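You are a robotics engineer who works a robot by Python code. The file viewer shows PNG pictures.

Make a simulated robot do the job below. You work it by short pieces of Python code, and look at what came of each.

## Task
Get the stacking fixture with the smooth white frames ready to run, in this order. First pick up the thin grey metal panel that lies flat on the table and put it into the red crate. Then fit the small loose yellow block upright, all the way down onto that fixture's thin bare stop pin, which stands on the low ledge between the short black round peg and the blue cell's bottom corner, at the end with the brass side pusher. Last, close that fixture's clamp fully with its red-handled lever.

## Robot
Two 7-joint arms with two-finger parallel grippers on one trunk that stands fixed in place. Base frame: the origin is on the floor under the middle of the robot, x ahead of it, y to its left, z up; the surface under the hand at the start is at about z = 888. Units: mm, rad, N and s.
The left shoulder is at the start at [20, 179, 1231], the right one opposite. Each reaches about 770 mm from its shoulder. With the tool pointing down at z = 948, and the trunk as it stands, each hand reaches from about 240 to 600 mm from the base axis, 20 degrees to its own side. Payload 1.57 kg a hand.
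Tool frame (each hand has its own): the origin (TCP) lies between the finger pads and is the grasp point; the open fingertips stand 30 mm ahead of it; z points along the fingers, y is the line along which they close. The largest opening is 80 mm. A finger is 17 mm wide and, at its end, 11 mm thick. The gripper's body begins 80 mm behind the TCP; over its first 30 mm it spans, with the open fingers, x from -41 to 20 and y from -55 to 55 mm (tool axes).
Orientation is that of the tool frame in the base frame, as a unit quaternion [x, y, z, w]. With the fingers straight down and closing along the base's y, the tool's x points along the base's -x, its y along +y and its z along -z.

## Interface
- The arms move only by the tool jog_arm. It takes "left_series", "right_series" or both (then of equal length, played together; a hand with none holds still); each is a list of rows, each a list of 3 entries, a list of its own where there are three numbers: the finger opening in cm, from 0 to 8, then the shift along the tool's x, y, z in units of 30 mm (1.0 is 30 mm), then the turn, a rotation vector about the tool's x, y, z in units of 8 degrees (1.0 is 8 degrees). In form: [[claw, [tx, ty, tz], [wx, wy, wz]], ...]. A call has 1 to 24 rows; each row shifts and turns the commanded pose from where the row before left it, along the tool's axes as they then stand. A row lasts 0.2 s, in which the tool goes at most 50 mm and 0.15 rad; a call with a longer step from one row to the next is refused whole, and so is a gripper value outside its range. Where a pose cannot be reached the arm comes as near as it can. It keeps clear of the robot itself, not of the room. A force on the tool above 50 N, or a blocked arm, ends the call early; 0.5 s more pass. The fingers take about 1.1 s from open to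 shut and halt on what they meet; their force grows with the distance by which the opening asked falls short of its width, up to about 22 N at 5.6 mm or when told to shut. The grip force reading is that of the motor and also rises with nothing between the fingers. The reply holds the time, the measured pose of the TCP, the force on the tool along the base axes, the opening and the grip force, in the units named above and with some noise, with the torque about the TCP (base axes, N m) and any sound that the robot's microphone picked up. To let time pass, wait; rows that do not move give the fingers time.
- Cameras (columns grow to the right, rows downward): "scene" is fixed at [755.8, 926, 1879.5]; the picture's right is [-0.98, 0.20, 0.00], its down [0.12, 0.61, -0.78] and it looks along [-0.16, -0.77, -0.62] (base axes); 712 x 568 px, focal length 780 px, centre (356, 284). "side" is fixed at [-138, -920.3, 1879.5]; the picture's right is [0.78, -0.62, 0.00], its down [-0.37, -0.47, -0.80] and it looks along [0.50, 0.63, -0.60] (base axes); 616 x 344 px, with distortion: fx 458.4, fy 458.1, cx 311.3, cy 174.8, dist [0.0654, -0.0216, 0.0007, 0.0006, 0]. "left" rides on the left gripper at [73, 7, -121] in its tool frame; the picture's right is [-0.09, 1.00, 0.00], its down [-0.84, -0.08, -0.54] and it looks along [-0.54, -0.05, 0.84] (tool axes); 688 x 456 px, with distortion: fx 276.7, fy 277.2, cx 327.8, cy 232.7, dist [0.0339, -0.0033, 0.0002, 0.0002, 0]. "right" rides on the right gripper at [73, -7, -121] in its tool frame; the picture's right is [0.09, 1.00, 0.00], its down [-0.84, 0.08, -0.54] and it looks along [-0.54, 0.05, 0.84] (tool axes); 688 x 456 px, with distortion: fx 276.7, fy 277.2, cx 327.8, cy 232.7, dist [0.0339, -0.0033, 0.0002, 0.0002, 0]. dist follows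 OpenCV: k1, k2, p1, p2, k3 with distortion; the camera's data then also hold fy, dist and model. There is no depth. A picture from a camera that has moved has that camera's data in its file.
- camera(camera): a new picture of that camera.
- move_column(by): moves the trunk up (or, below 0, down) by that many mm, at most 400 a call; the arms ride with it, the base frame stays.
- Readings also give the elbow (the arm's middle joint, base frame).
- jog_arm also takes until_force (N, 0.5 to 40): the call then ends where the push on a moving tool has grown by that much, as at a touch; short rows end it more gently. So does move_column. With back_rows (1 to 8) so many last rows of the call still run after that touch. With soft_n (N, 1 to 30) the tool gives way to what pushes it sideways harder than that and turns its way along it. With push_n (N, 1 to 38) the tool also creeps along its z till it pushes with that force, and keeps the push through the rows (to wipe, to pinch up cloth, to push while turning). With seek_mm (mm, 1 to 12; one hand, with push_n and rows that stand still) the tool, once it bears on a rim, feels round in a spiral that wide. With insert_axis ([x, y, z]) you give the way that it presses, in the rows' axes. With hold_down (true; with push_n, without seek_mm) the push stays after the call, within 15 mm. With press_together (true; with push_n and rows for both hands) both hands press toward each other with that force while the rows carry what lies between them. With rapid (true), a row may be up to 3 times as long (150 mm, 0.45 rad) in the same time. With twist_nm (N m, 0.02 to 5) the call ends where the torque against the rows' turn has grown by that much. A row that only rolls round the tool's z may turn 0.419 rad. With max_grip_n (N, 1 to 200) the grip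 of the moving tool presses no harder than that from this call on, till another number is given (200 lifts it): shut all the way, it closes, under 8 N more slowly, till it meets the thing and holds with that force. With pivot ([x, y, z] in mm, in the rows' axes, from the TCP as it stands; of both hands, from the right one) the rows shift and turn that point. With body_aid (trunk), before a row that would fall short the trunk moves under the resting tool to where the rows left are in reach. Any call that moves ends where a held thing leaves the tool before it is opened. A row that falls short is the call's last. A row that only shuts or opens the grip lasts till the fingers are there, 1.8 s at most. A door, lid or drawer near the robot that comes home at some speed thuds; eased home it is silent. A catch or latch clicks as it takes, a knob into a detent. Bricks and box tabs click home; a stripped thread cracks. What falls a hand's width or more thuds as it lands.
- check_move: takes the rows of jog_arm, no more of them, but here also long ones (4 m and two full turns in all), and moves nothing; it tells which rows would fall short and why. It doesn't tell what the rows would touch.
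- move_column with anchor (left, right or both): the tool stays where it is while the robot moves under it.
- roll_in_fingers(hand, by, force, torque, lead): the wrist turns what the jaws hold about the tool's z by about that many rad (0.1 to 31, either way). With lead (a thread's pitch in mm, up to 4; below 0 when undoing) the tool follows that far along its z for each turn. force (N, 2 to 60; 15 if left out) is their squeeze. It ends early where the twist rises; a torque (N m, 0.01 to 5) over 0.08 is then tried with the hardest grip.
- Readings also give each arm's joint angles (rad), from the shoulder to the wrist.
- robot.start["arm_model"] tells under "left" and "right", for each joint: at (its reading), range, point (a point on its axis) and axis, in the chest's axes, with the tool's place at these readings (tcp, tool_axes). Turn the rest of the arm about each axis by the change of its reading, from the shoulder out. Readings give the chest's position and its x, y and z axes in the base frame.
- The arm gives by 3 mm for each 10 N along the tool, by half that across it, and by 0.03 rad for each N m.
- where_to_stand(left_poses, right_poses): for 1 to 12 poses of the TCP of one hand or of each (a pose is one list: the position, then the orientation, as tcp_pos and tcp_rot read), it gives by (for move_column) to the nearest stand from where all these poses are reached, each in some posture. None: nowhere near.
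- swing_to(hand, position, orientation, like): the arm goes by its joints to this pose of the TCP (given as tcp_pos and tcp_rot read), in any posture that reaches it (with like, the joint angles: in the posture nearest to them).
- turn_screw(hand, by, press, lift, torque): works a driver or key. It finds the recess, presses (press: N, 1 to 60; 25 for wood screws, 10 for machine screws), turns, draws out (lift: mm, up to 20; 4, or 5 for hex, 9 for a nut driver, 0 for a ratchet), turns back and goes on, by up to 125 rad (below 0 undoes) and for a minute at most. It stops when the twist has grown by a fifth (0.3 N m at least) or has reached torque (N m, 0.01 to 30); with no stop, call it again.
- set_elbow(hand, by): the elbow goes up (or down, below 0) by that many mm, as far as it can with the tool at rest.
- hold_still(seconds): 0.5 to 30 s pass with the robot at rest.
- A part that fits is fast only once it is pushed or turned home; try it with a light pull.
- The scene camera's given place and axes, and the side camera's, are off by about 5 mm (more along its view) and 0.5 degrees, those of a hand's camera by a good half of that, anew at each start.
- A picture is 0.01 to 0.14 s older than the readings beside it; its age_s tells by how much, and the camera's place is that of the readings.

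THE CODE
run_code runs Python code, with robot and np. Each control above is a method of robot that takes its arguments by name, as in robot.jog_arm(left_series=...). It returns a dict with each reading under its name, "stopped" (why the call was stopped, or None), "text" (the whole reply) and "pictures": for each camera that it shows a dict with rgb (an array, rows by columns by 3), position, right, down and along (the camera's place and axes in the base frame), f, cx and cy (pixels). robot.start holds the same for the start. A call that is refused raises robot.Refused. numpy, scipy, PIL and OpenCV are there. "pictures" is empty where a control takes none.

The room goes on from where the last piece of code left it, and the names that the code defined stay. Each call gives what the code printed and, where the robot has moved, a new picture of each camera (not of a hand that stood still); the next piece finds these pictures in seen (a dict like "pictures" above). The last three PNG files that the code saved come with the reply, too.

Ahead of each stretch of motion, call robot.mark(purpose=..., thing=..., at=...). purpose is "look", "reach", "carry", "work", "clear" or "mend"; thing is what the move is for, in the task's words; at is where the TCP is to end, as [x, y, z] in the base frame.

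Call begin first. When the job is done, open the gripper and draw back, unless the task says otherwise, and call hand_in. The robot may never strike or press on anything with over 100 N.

Request:
begin()

```text
The code runs in /workdir/runs/start0.
t: 0.0
left_tcp_pos: [398.8, -44.7, 1276.5]
left_tcp_rot: [-0.001, 1.0, 0.0, -0.001]
left_contact_force: [0.5, 0.5, 0.0]
left_wrist_torque: [-0.04, 0.02, 0.03]
left_finger_gap: 79.9
left_gripper_force: 0.0
left_joint angles: [2.026, 0.044, -1.314, 1.082, 1.876, -2.011, 1.168]
left_elbow: [280.6, 163.9, 1368.5]
right_tcp_pos: [249.1, -314.4, 1307.2]
right_tcp_rot: [0.0, 1.0, 0.0, 0.0]
right_contact_force: [-0.1, 0.2, 0.0]
right_wrist_torque: [-0.03, -0.03, -0.02]
right_finger_gap: 80.0
right_gripper_force: 0.1
right_joint angles: [0.108, 2.149, 0.51, 1.808, -0.808, 1.937, -2.63]
right_elbow: [26.6, -416.6, 1404.4]
trunk travel left (down, up): [-284.0, 286.0]
chest position: [0.6, 0.7, 1231.2]
chest axes: [[1.0, 0.0, 0.0], [0.0, 1.0, 0.0], [0.0, 0.0, 1.0]]
at 0 s; pictures: scene, right, left, side
```

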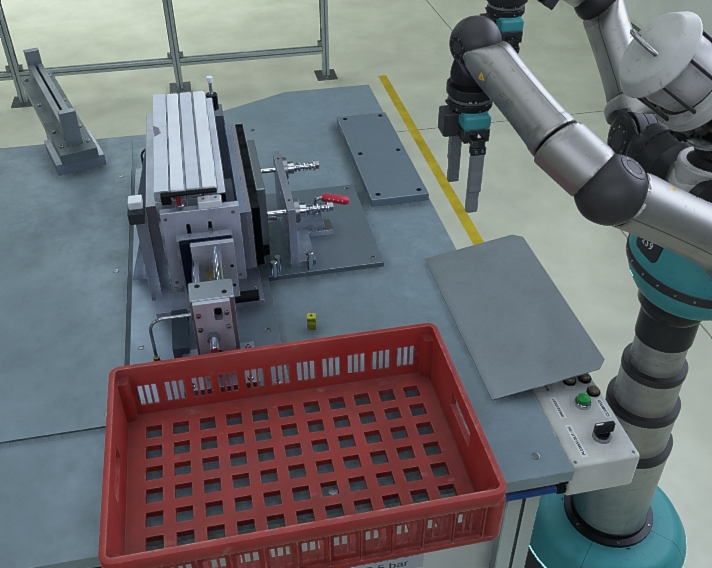

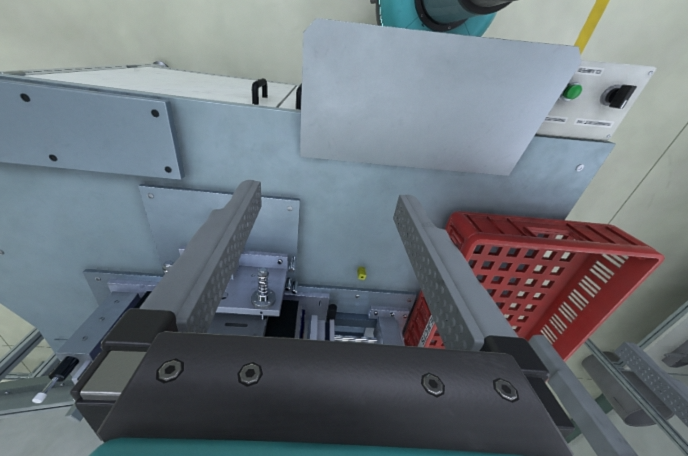

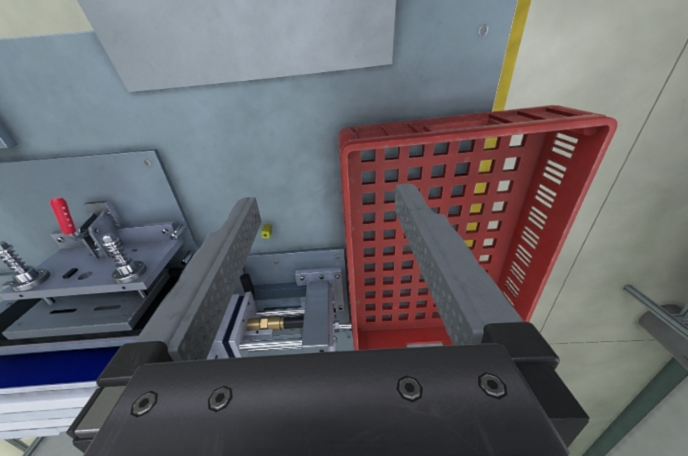

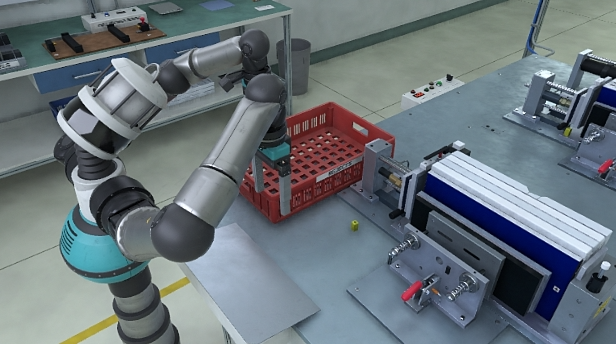

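```python
import numpy as np, cv2
from PIL import Image
from scipy.spatial.transform import Rotation as R
S=robot.start
print(S.keys())
P0=S['pictures']
for k,v in P0.items():
    print(k,{a:(b if a!='rgb' else b.shape) for a,b in v.items()})
print(S['arm_model'])
def crop(p,box,s,name):
    im=Image.fromarray(p['rgb'] if isinstance(p,dict) else p).crop(box)
    im=im.resize((int(im.width*s),int(im.height*s)),Image.BICUBIC); im.save(name)
crop(P0['scene'],(110,60,400,380),4,'a.png')
crop(P0['side'],(330,110,616,344),4,'b.png')
crop(P0['left'],(0,130,380,456),3,'c.png')
```

```text
dict_keys(['stopped', 'text', 't', 'left_tcp_pos', 'left_tcp_rot', 'left_contact_force', 'left_wrist_torque', 'left_finger_gap', 'left_gripper_force', 'left_joint angles', 'left_elbow', 'right_tcp_pos', 'right_tcp_rot', 'right_contact_force', 'right_wrist_torque', 'right_finger_gap', 'right_gripper_force', 'right_joint angles', 'right_elbow', 'trunk travel left (down, up)', 'chest position', 'chest axes', 'pictures', 'arm_model'])
scene {'position': array([ 755.8,  926. , 1879.5]), 'right': array([-0.9801,  0.1986,  0.    ]), 'down': array([ 0.1232,  0.6082, -0.7841]), 'along': array([-0.1557, -0.7685, -0.6206]), 'f': 780.3, 'cx': 356.0, 'cy': 284.0, 'age_s': 0.051, 'rgb': (568, 712, 3)}
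right {'position': array([ 175.8, -322.3, 1428.1]), 'right': array([-9.160e-02,  9.958e-01,  6.000e-04]), 'down': array([0.8368, 0.0766, 0.5421]), 'along': array([ 0.5398,  0.0501, -0.8403]), 'f': 276.7, 'cx': 327.8, 'cy': 232.7, 'fy': 277.2, 'dist': array([ 0.0339, -0.0033,  0.0002,  0.0002,  0.    ]), 'model': 'radial', 'age_s': 0.032, 'rgb': (456, 688, 3)}
left {'position': array([ 324.6,  -38.5, 1399.2]), 'right': array([0.0909, 0.9958, 0.0017]), 'down': array([ 0.8383, -0.0775,  0.5397]), 'along': array([ 0.5377, -0.0477, -0.8418]), 'f': 276.7, 'cx': 327.8, 'cy': 232.7, 'fy': 277.2, 'dist': array([ 0.0339, -0.0033,  0.0002,  0.0002,  0.    ]), 'model': 'radial', 'age_s': 0.041, 'rgb': (456, 688, 3)}
side {'position': array([-138. , -920.3, 1879.5]), 'right': array([ 0.7827, -0.6224,  0.    ]), 'down': array([-0.3727, -0.4687, -0.8009]), 'along': array([ 0.4985,  0.6268, -0.5988]), 'f': 458.4, 'cx': 311.3, 'cy': 174.8, 'fy': 458.1, 'dist': array([ 0.0654, -0.0216,  0.0007,  0.0006,  0.    ]), 'model': 'radial', 'age_s': 0.04, 'rgb': (344, 616, 3)}
{'left': {'at': [2.0265, 0.04381, -1.31371, 1.08193, 1.8771, -2.0101, 1.1678], 'range': [[-1.15192, 2.96706], [-0.40143, 2.56563], [-2.56563, 2.56563], [0.03491, 2.51327], [-2.86234, 2.86234], [-2.00713, 2.00713], [-3.00197, 3.00197]], 'point': [[20.0, 113.2, 0.0], [20.0, 179.2, 0.0], [98.4, 183.0, 38.4], [279.1, 164.6, 135.0], [333.2, 106.9, 179.2], [398.3, -45.2, 256.8], [398.2, -45.2, 201.8]], 'axis': [[0.0, -1.0, 0.0], [-0.44, 0.0, 0.898], [-0.8971, -0.0438, -0.4396], [0.4356, -0.254, -0.8636], [-0.3562, 0.8324, -0.4245], [-0.9195, -0.393, 0.0009], [0.0012, -0.0005, 1.0]], 'slides': [False, False, False, False, False, False, False], 'tcp': [398.0, -45.1, 46.8], 'tool_axes': [[-1.0, -0.0009, 0.0012], [-0.0009, 1.0, 0.0005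], [-0.0012, 0.0005, -1.0]]}, 'right': {'at': [0.10873, 2.1478, 0.50946, 1.80903, -0.80739, 1.93801, -2.63056], 'range': [[-1.15192, 2.96706], [-0.40143, 2.56563], [-2.56563, 2.56563], [0.03491, 2.51327], [-2.86234, 2.86234], [-2.00713, 2.00713], [-3.00197, 3.00197]], 'point': [[20.0, -113.2, 0.0], [20.0, -179.2, 0.0], [14.8, -252.4, 47.4], [26.1, -415.8, 172.1], [100.0, -397.8, 221.2], [248.8, -314.4, 286.9], [248.8, -314.4, 231.9]], 'axis': [[0.0, -1.0, 0.0], [-0.9941, 0.0, -0.1086], [-0.0592, -0.8381, 0.5422], [-0.5642, 0.4762, 0.6744], [0.8142, 0.4562, 0.359], [-0.4889, 0.8723, 0.0002], [0.0, 0.0002, -1.0]], 'slides': [False, False, False, False, False, False, False], 'tcp': [248.8, -314.4, 76.9], 'tool_axes': [[-1.0, 0.0002, 0.0], [0.0002, 1.0, 0.0002], [0.0, 0.0002, -1.0]]}}
at 0 s; pictures: a.png, b.png, c.png
```

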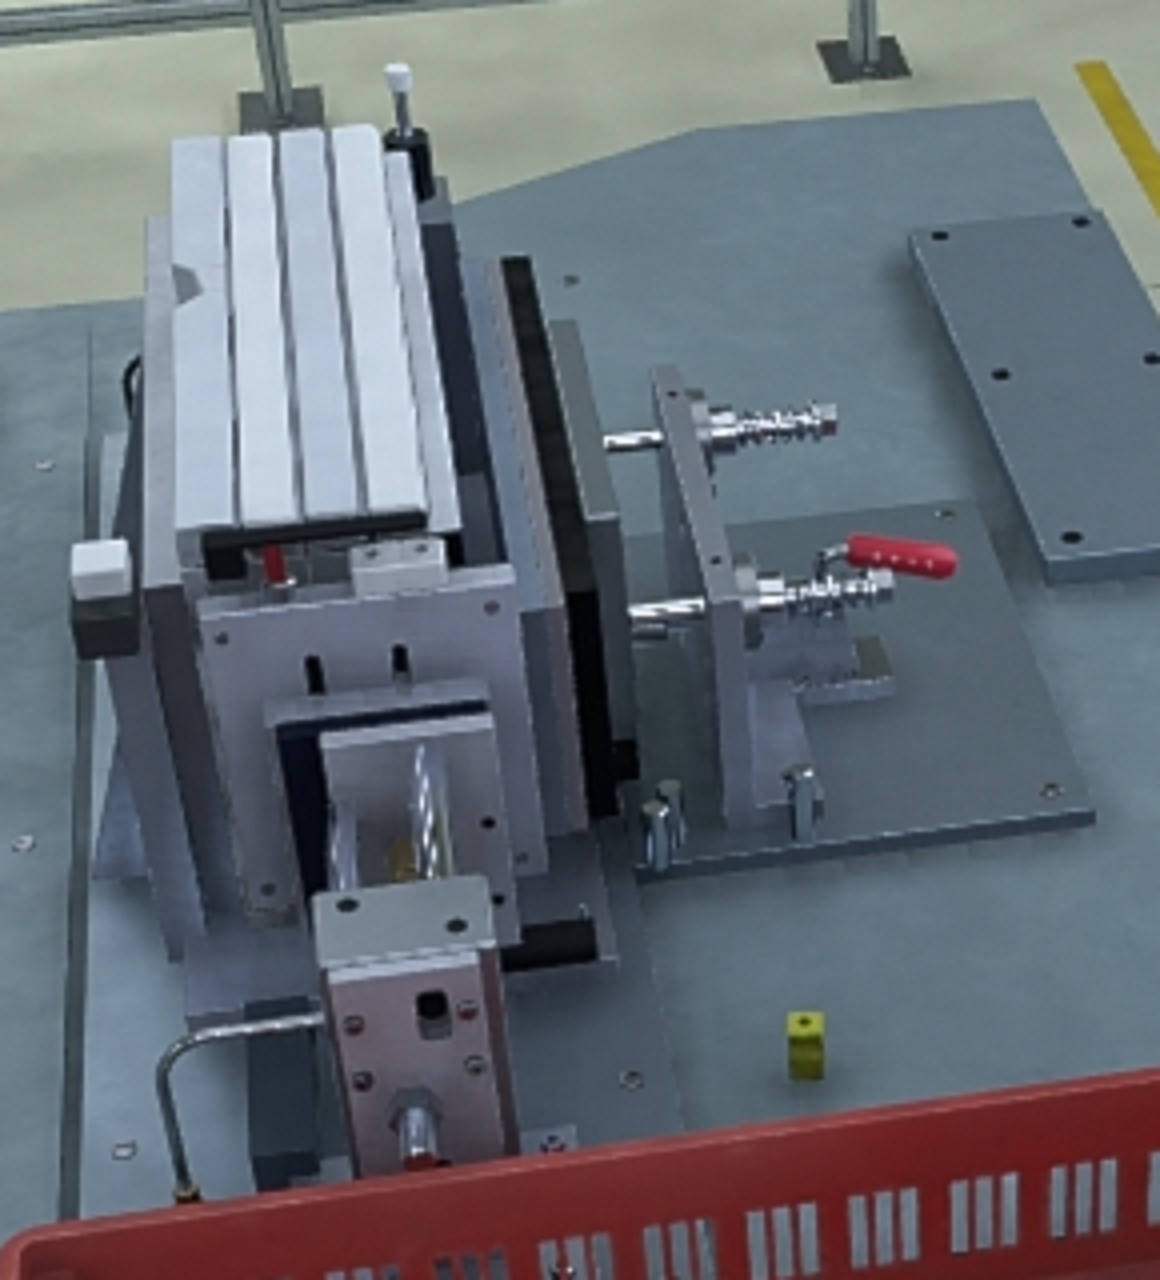

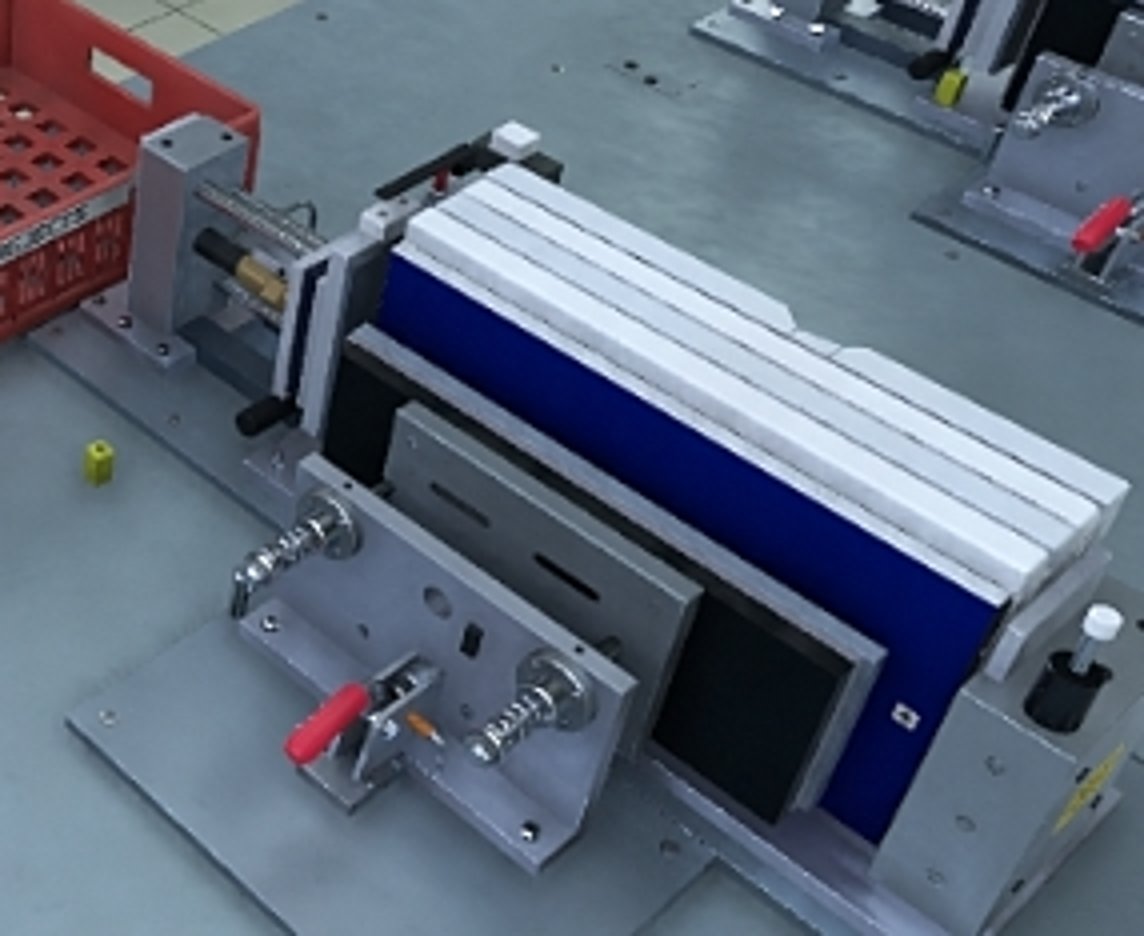

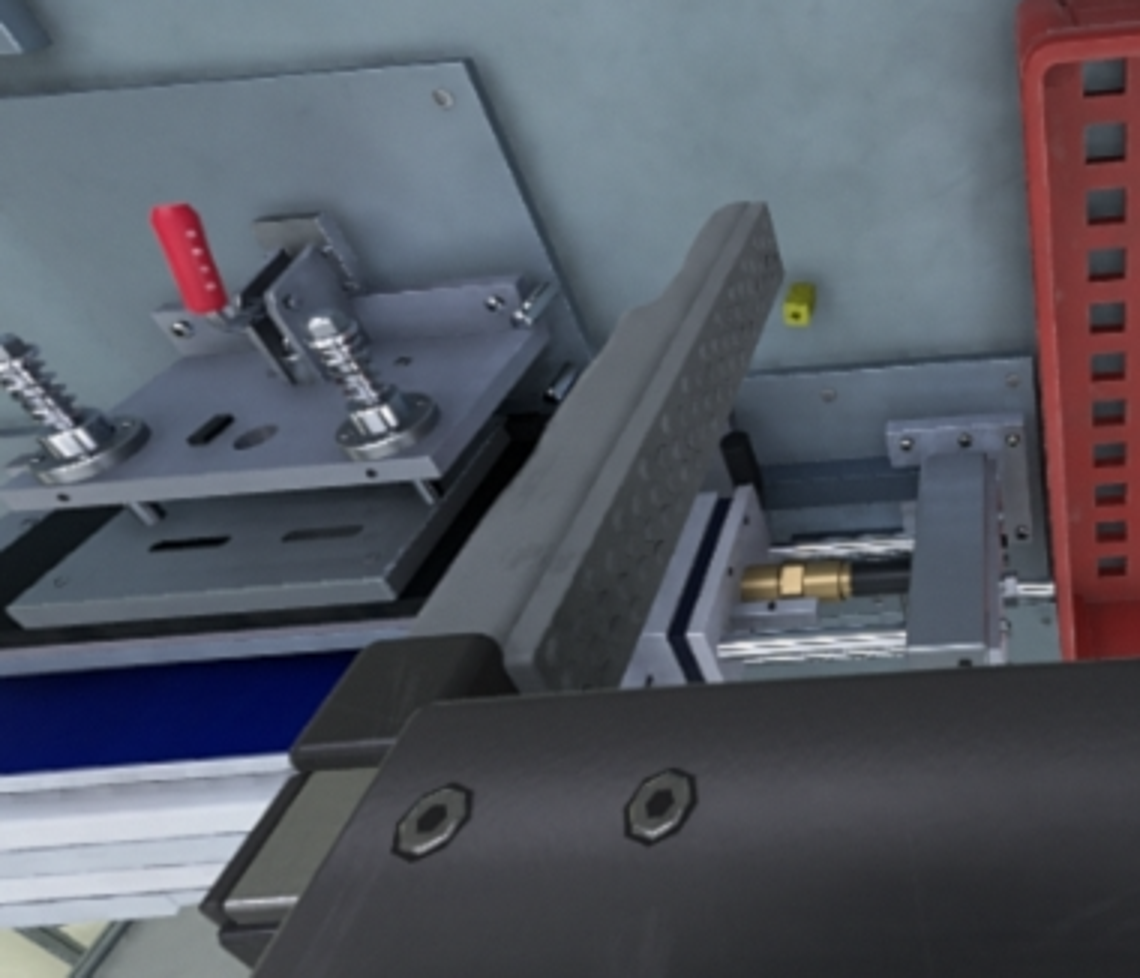

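```python
def Kd(p):
    K=np.array([[p['f'],0,p['cx']],[0,p.get('fy',p['f']),p['cy']],[0,0,1.]])
    return K,np.array(p.get('dist',np.zeros(5)),float)
def Rc(p):
    M=np.array([p['right'],p['down'],p['along']],float).T
    u,s,vt=np.linalg.svd(M); return u@vt
def ray(p,uv):
    K,d=Kd(p)
    x=cv2.undistortPoints(np.array([[uv]],float),K,d)[0,0]
    v=Rc(p)@np.array([x[0],x[1],1.]); return np.array(p['position'],float),v/np.linalg.norm(v)
def onz(p,uv,z):
    o,v=ray(p,uv); return o+v*(z-o[2])/v[2]
def proj(p,X):
    K,d=Kd(p); X=np.atleast_2d(np.array(X,float))
    Y=(X-p['position'])@Rc(p)
    return cv2.projectPoints(Y,np.zeros(3),np.zeros(3),K,d)[0][:,0].squeeze()
def tri(*obs):
    A=np.zeros((3,3));b=np.zeros(3)
    for p,uv in obs:
        o,v=ray(p,uv);M=np.eye(3)-np.outer(v,v);A+=M;b+=M@o
    X=np.linalg.solve(A,b)
    return X.round(1),[ (proj(p,X)-uv).round(1).tolist() for p,uv in obs]
def avg(cam,n=8):
    ps=[robot.camera(camera=cam)['pictures'][cam] for i in range(n)]
    p=dict(ps[0]); p['rgb']=np.mean([q['rgb'].astype(float) for q in ps],0).round().astype(np.uint8)
    for k in ('position','right','down','along'): p[k]=np.mean([q[k] for q in ps],0)
    return p
from PIL import ImageDraw
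def gcrop(p,box,s,name,step=10,pts=None,gam=1.0):
    a=p['rgb'] if isinstance(p,dict) else p
    a=(255*(a/255.)**gam).astype(np.uint8)
    im=Image.fromarray(a).crop(box); im=im.resize((int(im.width*s),int(im.height*s)),Image.BICUBIC)
    d=ImageDraw.Draw(im)
    for x in range((box[0]//step+1)*step,box[2],step):
        X=(x-box[0]+.5)*s; d.line([(X,0),(X,8)],fill=(255,255,0)); d.text((X+2,8),str(x),fill=(255,255,0))
        for y in range((box[1]//step+1)*step,box[3],step):
            Y=(y-box[1]+.5)*s; d.point((X,Y),fill=(0,255,255))
    for y in range((box[1]//step+1)*step,box[3],step):
        Y=(y-box[1]+.5)*s; d.line([(0,Y),(8,Y)],fill=(255,255,0)); d.text((10,Y-5),str(y),fill=(255,255,0))
    if pts is not None:
        for u,v in np.atleast_2d(pts):
            X=(u-box[0]+.5)*s;Y=(v-box[1]+.5)*s
            d.line([(X-5,Y),(X+5,Y)],fill=(255,0,255));d.line([(X,Y-5),(X,Y+5)],fill=(255,0,255))
    im.save(name)
np.set_printoptions(suppress=True,precision=3)
A0={c:avg(c) for c in ('scene','side','left','right')}
gcrop(A0['scene'],(400,200,680,520),4,'a.png',20)
gcrop(A0['side'],(160,190,380,344),5,'b.png',20)
gcrop(A0['right'],(260,0,688,360),3,'c.png',20)
```

```text
at 0 s; pictures: a.png, b.png, c.png
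```

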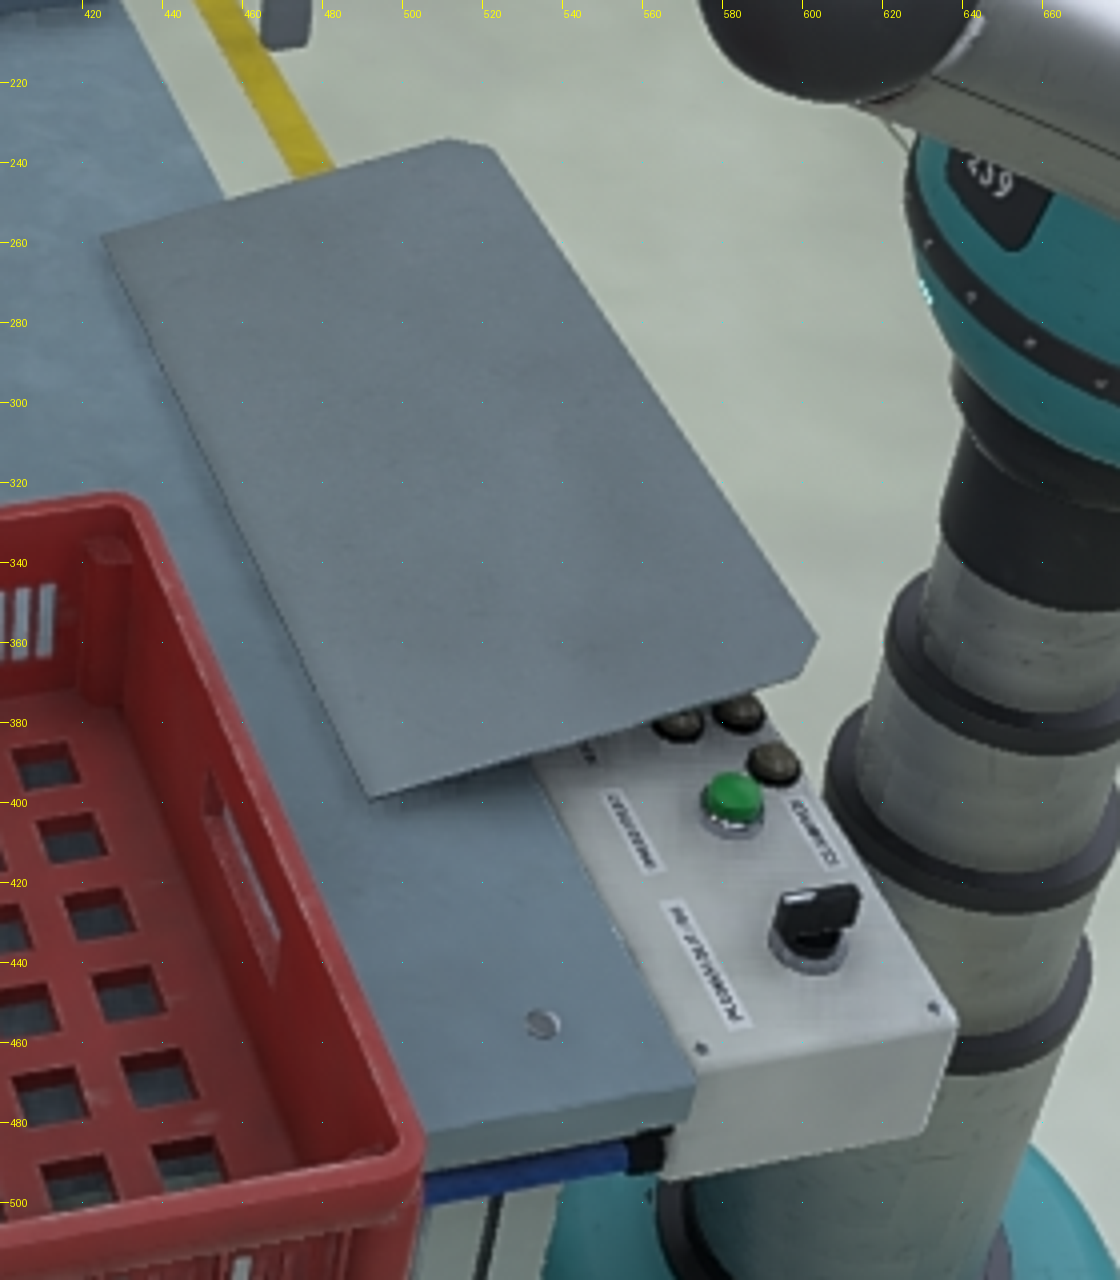

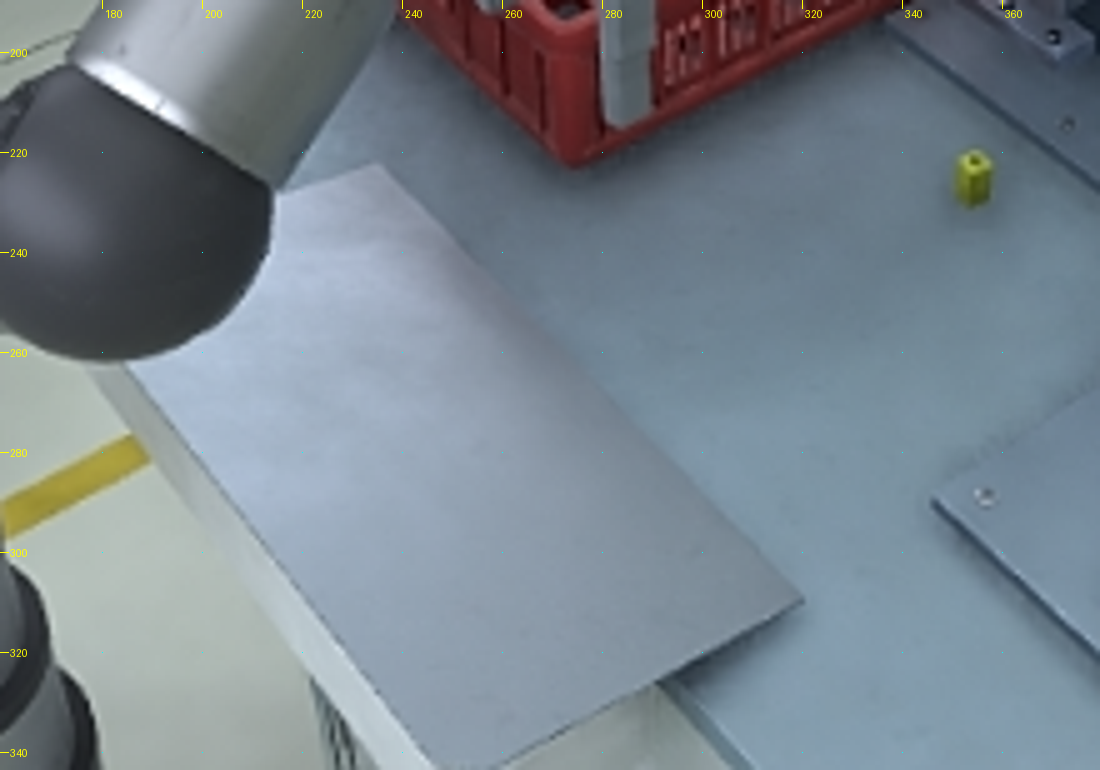

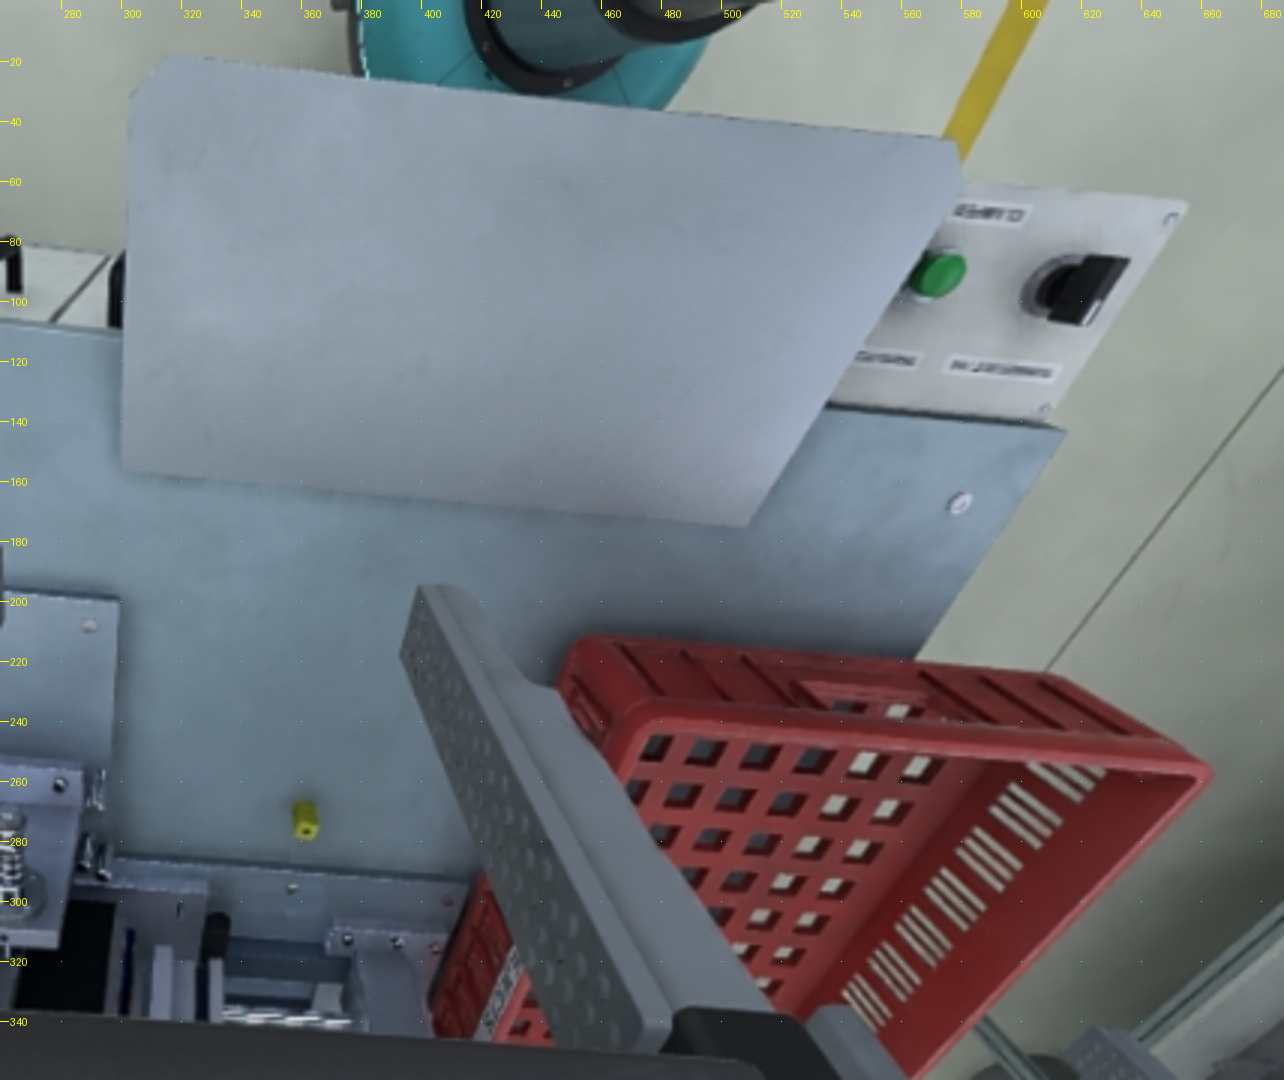

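```python
sc,sd,lf,rt=[A0[c] for c in ('scene','side','left','right')]
print('panel far-right',tri((sc,(424.6,258)),(sd,(320.4,309.5)),(rt,(299.8,156)),(lf,(129,92))))
print('panel far-left',tri((sc,(492,399.3)),(sd,(235.4,222)),(rt,(508.5,174.5)),(lf,(393,64))))
print('near r1',tri((sc,(511.5,234)),(rt,(302.5,32))))
print('near r2',tri((sc,(522.5,236.5)),(rt,(316.5,18.5))))
print('near l1',tri((sc,(604,358.5)),(rt,(578,46))))
print('near l2',tri((sc,(599,368.7)),(rt,(580.5,59))))
print('table corner',tri((sc,(573,470)),(rt,(615,142.7))))
print('screw',tri((sc,(535,455.5)),(rt,(579.7,167.3)),(lf,(483,30))))
print('block top',tri((sc,(311,315)),(sd,(354.5,221.6)),(rt,(361.7,276.3)),(lf,(265,234.3))))
for uv in [(456,249),(532,389)]: print('edge',onz(sc,uv,888))
for uv in [(300,111),(260,106),(535,134)]: print('edge',onz(rt,uv,888))
gcrop(sc,(90,300,530,568),3,'a.png',20)
gcrop(lf,(300,0,688,380),3,'b.png',20)
gcrop(sd,(220,90,420,240),6,'c.png',20)
```

```text
panel far-right (array([ 346.7, -358.1,  892.9]), [[-0.1, -1.1], [2.4, -0.1], [1.5, -0.4], [0.8, -3.1]])
panel far-left (array([345.4,  62.2, 892.7]), [[-1.7, -0.1], [1.9, 0.3], [3.3, -1.5], [0.5, -2.6]])
near r1 (array([ 155.3, -360.7,  924.1]), [[-0.4, -0.0], [0.2, -0.6]])
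near r2 (array([ 138.5, -341.2,  928.5]), [[-0.4, -0.0], [0.3, -0.6]])
near l1 (array([137.6,  42.3, 930.3]), [[-1.9, 0.2], [2.4, -2.4]])
near l2 (array([152.9,  59.2, 924.8]), [[-1.4, 0.1], [1.7, -1.7]])
table corner (array([270.7, 227.8, 888.8]), [[-2.8, -0.0], [2.7, -2.0]])
screw (array([319.9, 190.2, 891.1]), [[-3.1, -0.2], [2.6, -1.9], [-0.1, -0.2]])
block top (array([ 617.7, -192.4,  920.7]), [[-0.8, -2.1], [2.0, 0.5], [2.7, -0.3], [0.6, -1.9]])
edge [ 269.984 -378.699  888.   ]
edge [263.955  49.517 888.   ]
edge [ 268.019 -363.801  888.   ]
edge [ 266.661 -434.981  888.   ]
edge [270.668  73.234 888.   ]
at 0 s; pictures: a.png, b.png, c.png
```

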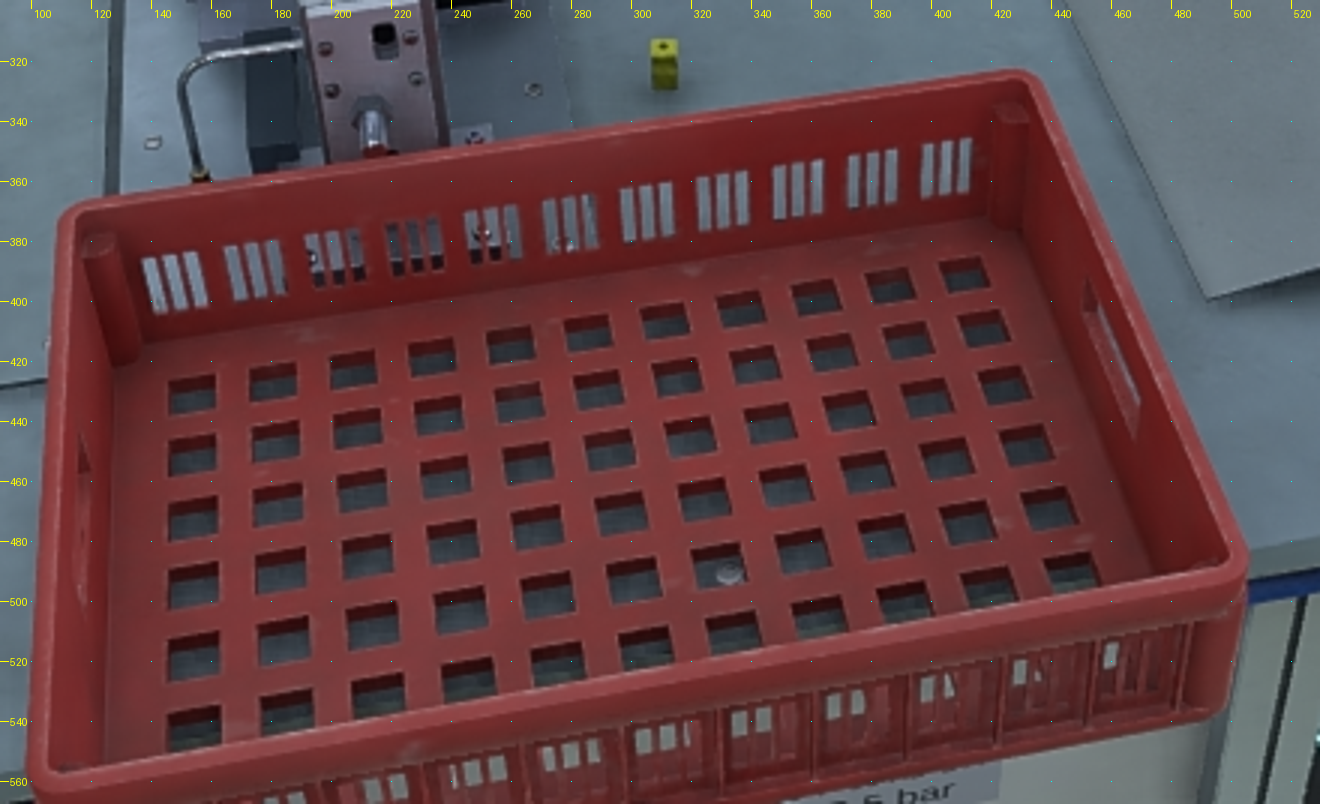

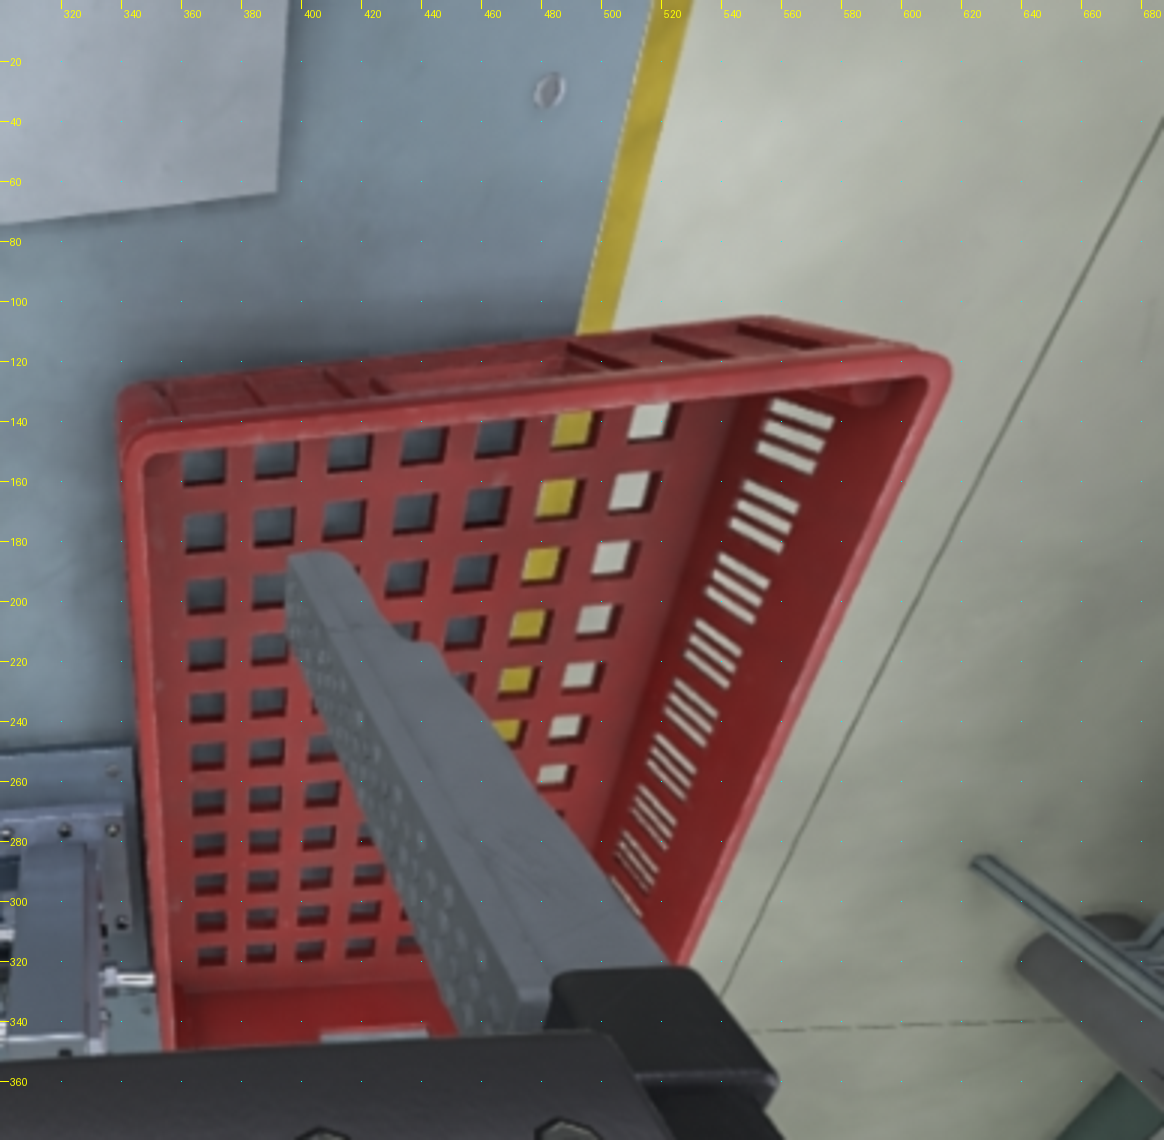

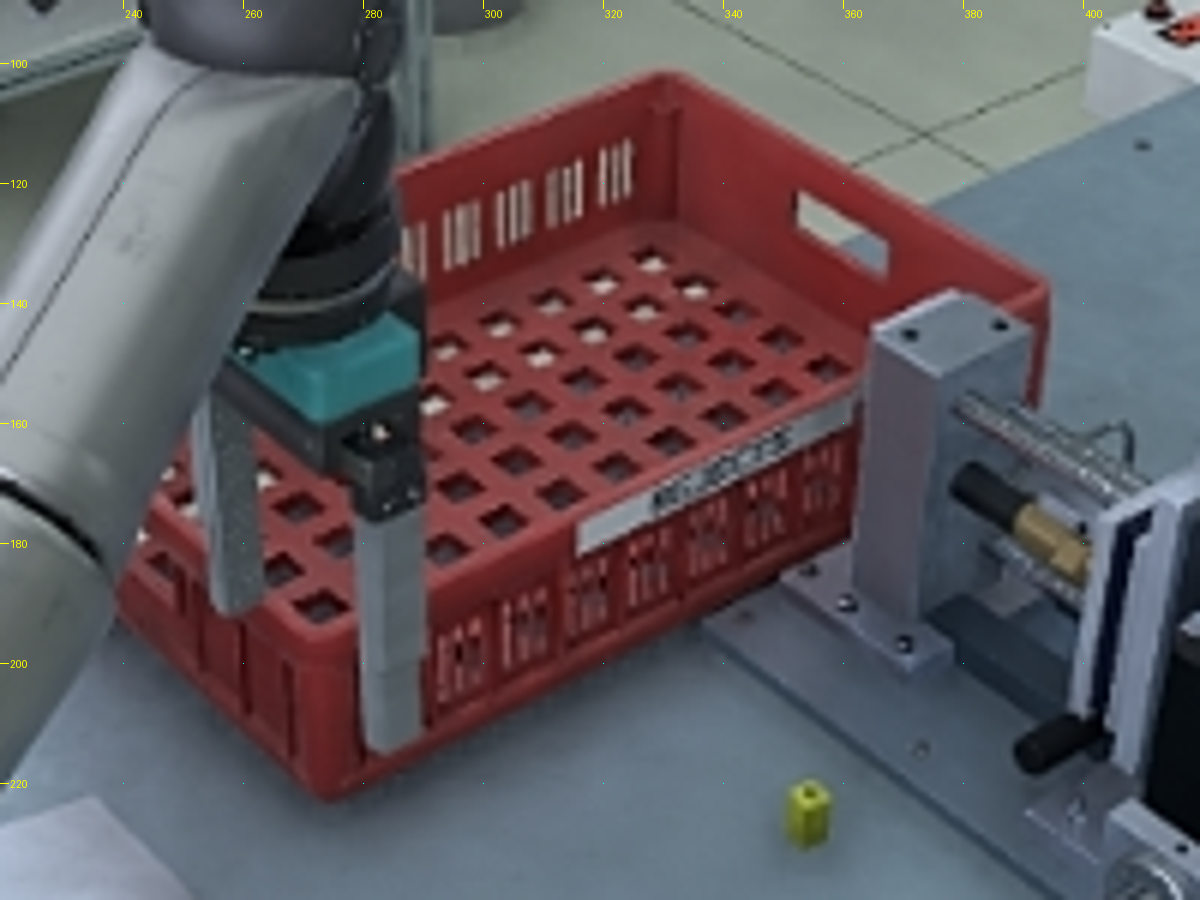

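```python
print('box corner',tri((sc,(638.5,453)),(rt,(656,67))))
print('green',tri((sc,(583,398)),(rt,(574,91))))
print('crate near-right top',tri((sc,(432,323.5)),(lf,(343,145)),(sd,(273,197)),(rt,(472,234))))
print('crate near-left top',tri((sc,(503,489)),(lf,(614,119)),(rt,(663,256))))
print('crate far-left top',tri((sc,(101,560)),(sd,(330.5,101))))
print('crate far-right top',tri((sc,(111,368)),(sd,(394,137))))
for uv in [(177,262),(192,280),(221,324)]:
    o,v=ray(sd,uv)
    for x in (170,180,270): print(uv,o+v*(x-o[0])/v[0])
gcrop(sd,(120,200,340,344),6,'a.png',20)
gcrop(rt,(0,0,344,228),4,'b.png',20)
gcrop(sc,(500,340,660,500),7,'c.png',20)
```

```text
box corner (array([152.1, 215.6, 885.9]), [[-2.7, 0.3], [3.4, -2.6]])
green (array([194.8,  95.7, 898.5]), [[-1.9, 0.1], [2.0, -1.8]])
crate near-right top (array([ 431. ,  -27.3, 1003.5]), [[-0.1, -0.1], [-0.9, -1.7], [1.3, 1.6], [4.0, 2.0]])
crate near-left top (array([ 435.3,  322.5, 1008.4]), [[-3.2, -0.4], [-1.6, 0.9], [4.1, -1.8]])
crate far-left top (array([ 955.8,  329.2, 1011.3]), [[1.0, 0.5], [0.3, -0.2]])
crate far-right top (array([ 958.2,  -16.6, 1009.7]), [[1.0, 0.6], [0.4, -0.3]])
(177, 262) [170.    185.076 726.94 ]
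(177, 262) [180.    220.965 689.519]
(177, 262) [270.    543.964 352.732]
(192, 280) [170.     72.031 740.783]
(192, 280) [180.    104.25  703.811]
(192, 280) [270.    394.217 371.069]
(221, 324) [ 170.    -104.219  708.011]
(221, 324) [180.    -77.723 669.976]
(221, 324) [270.    160.742 327.657]
at 0 s; pictures: a.png, b.png, c.png
```

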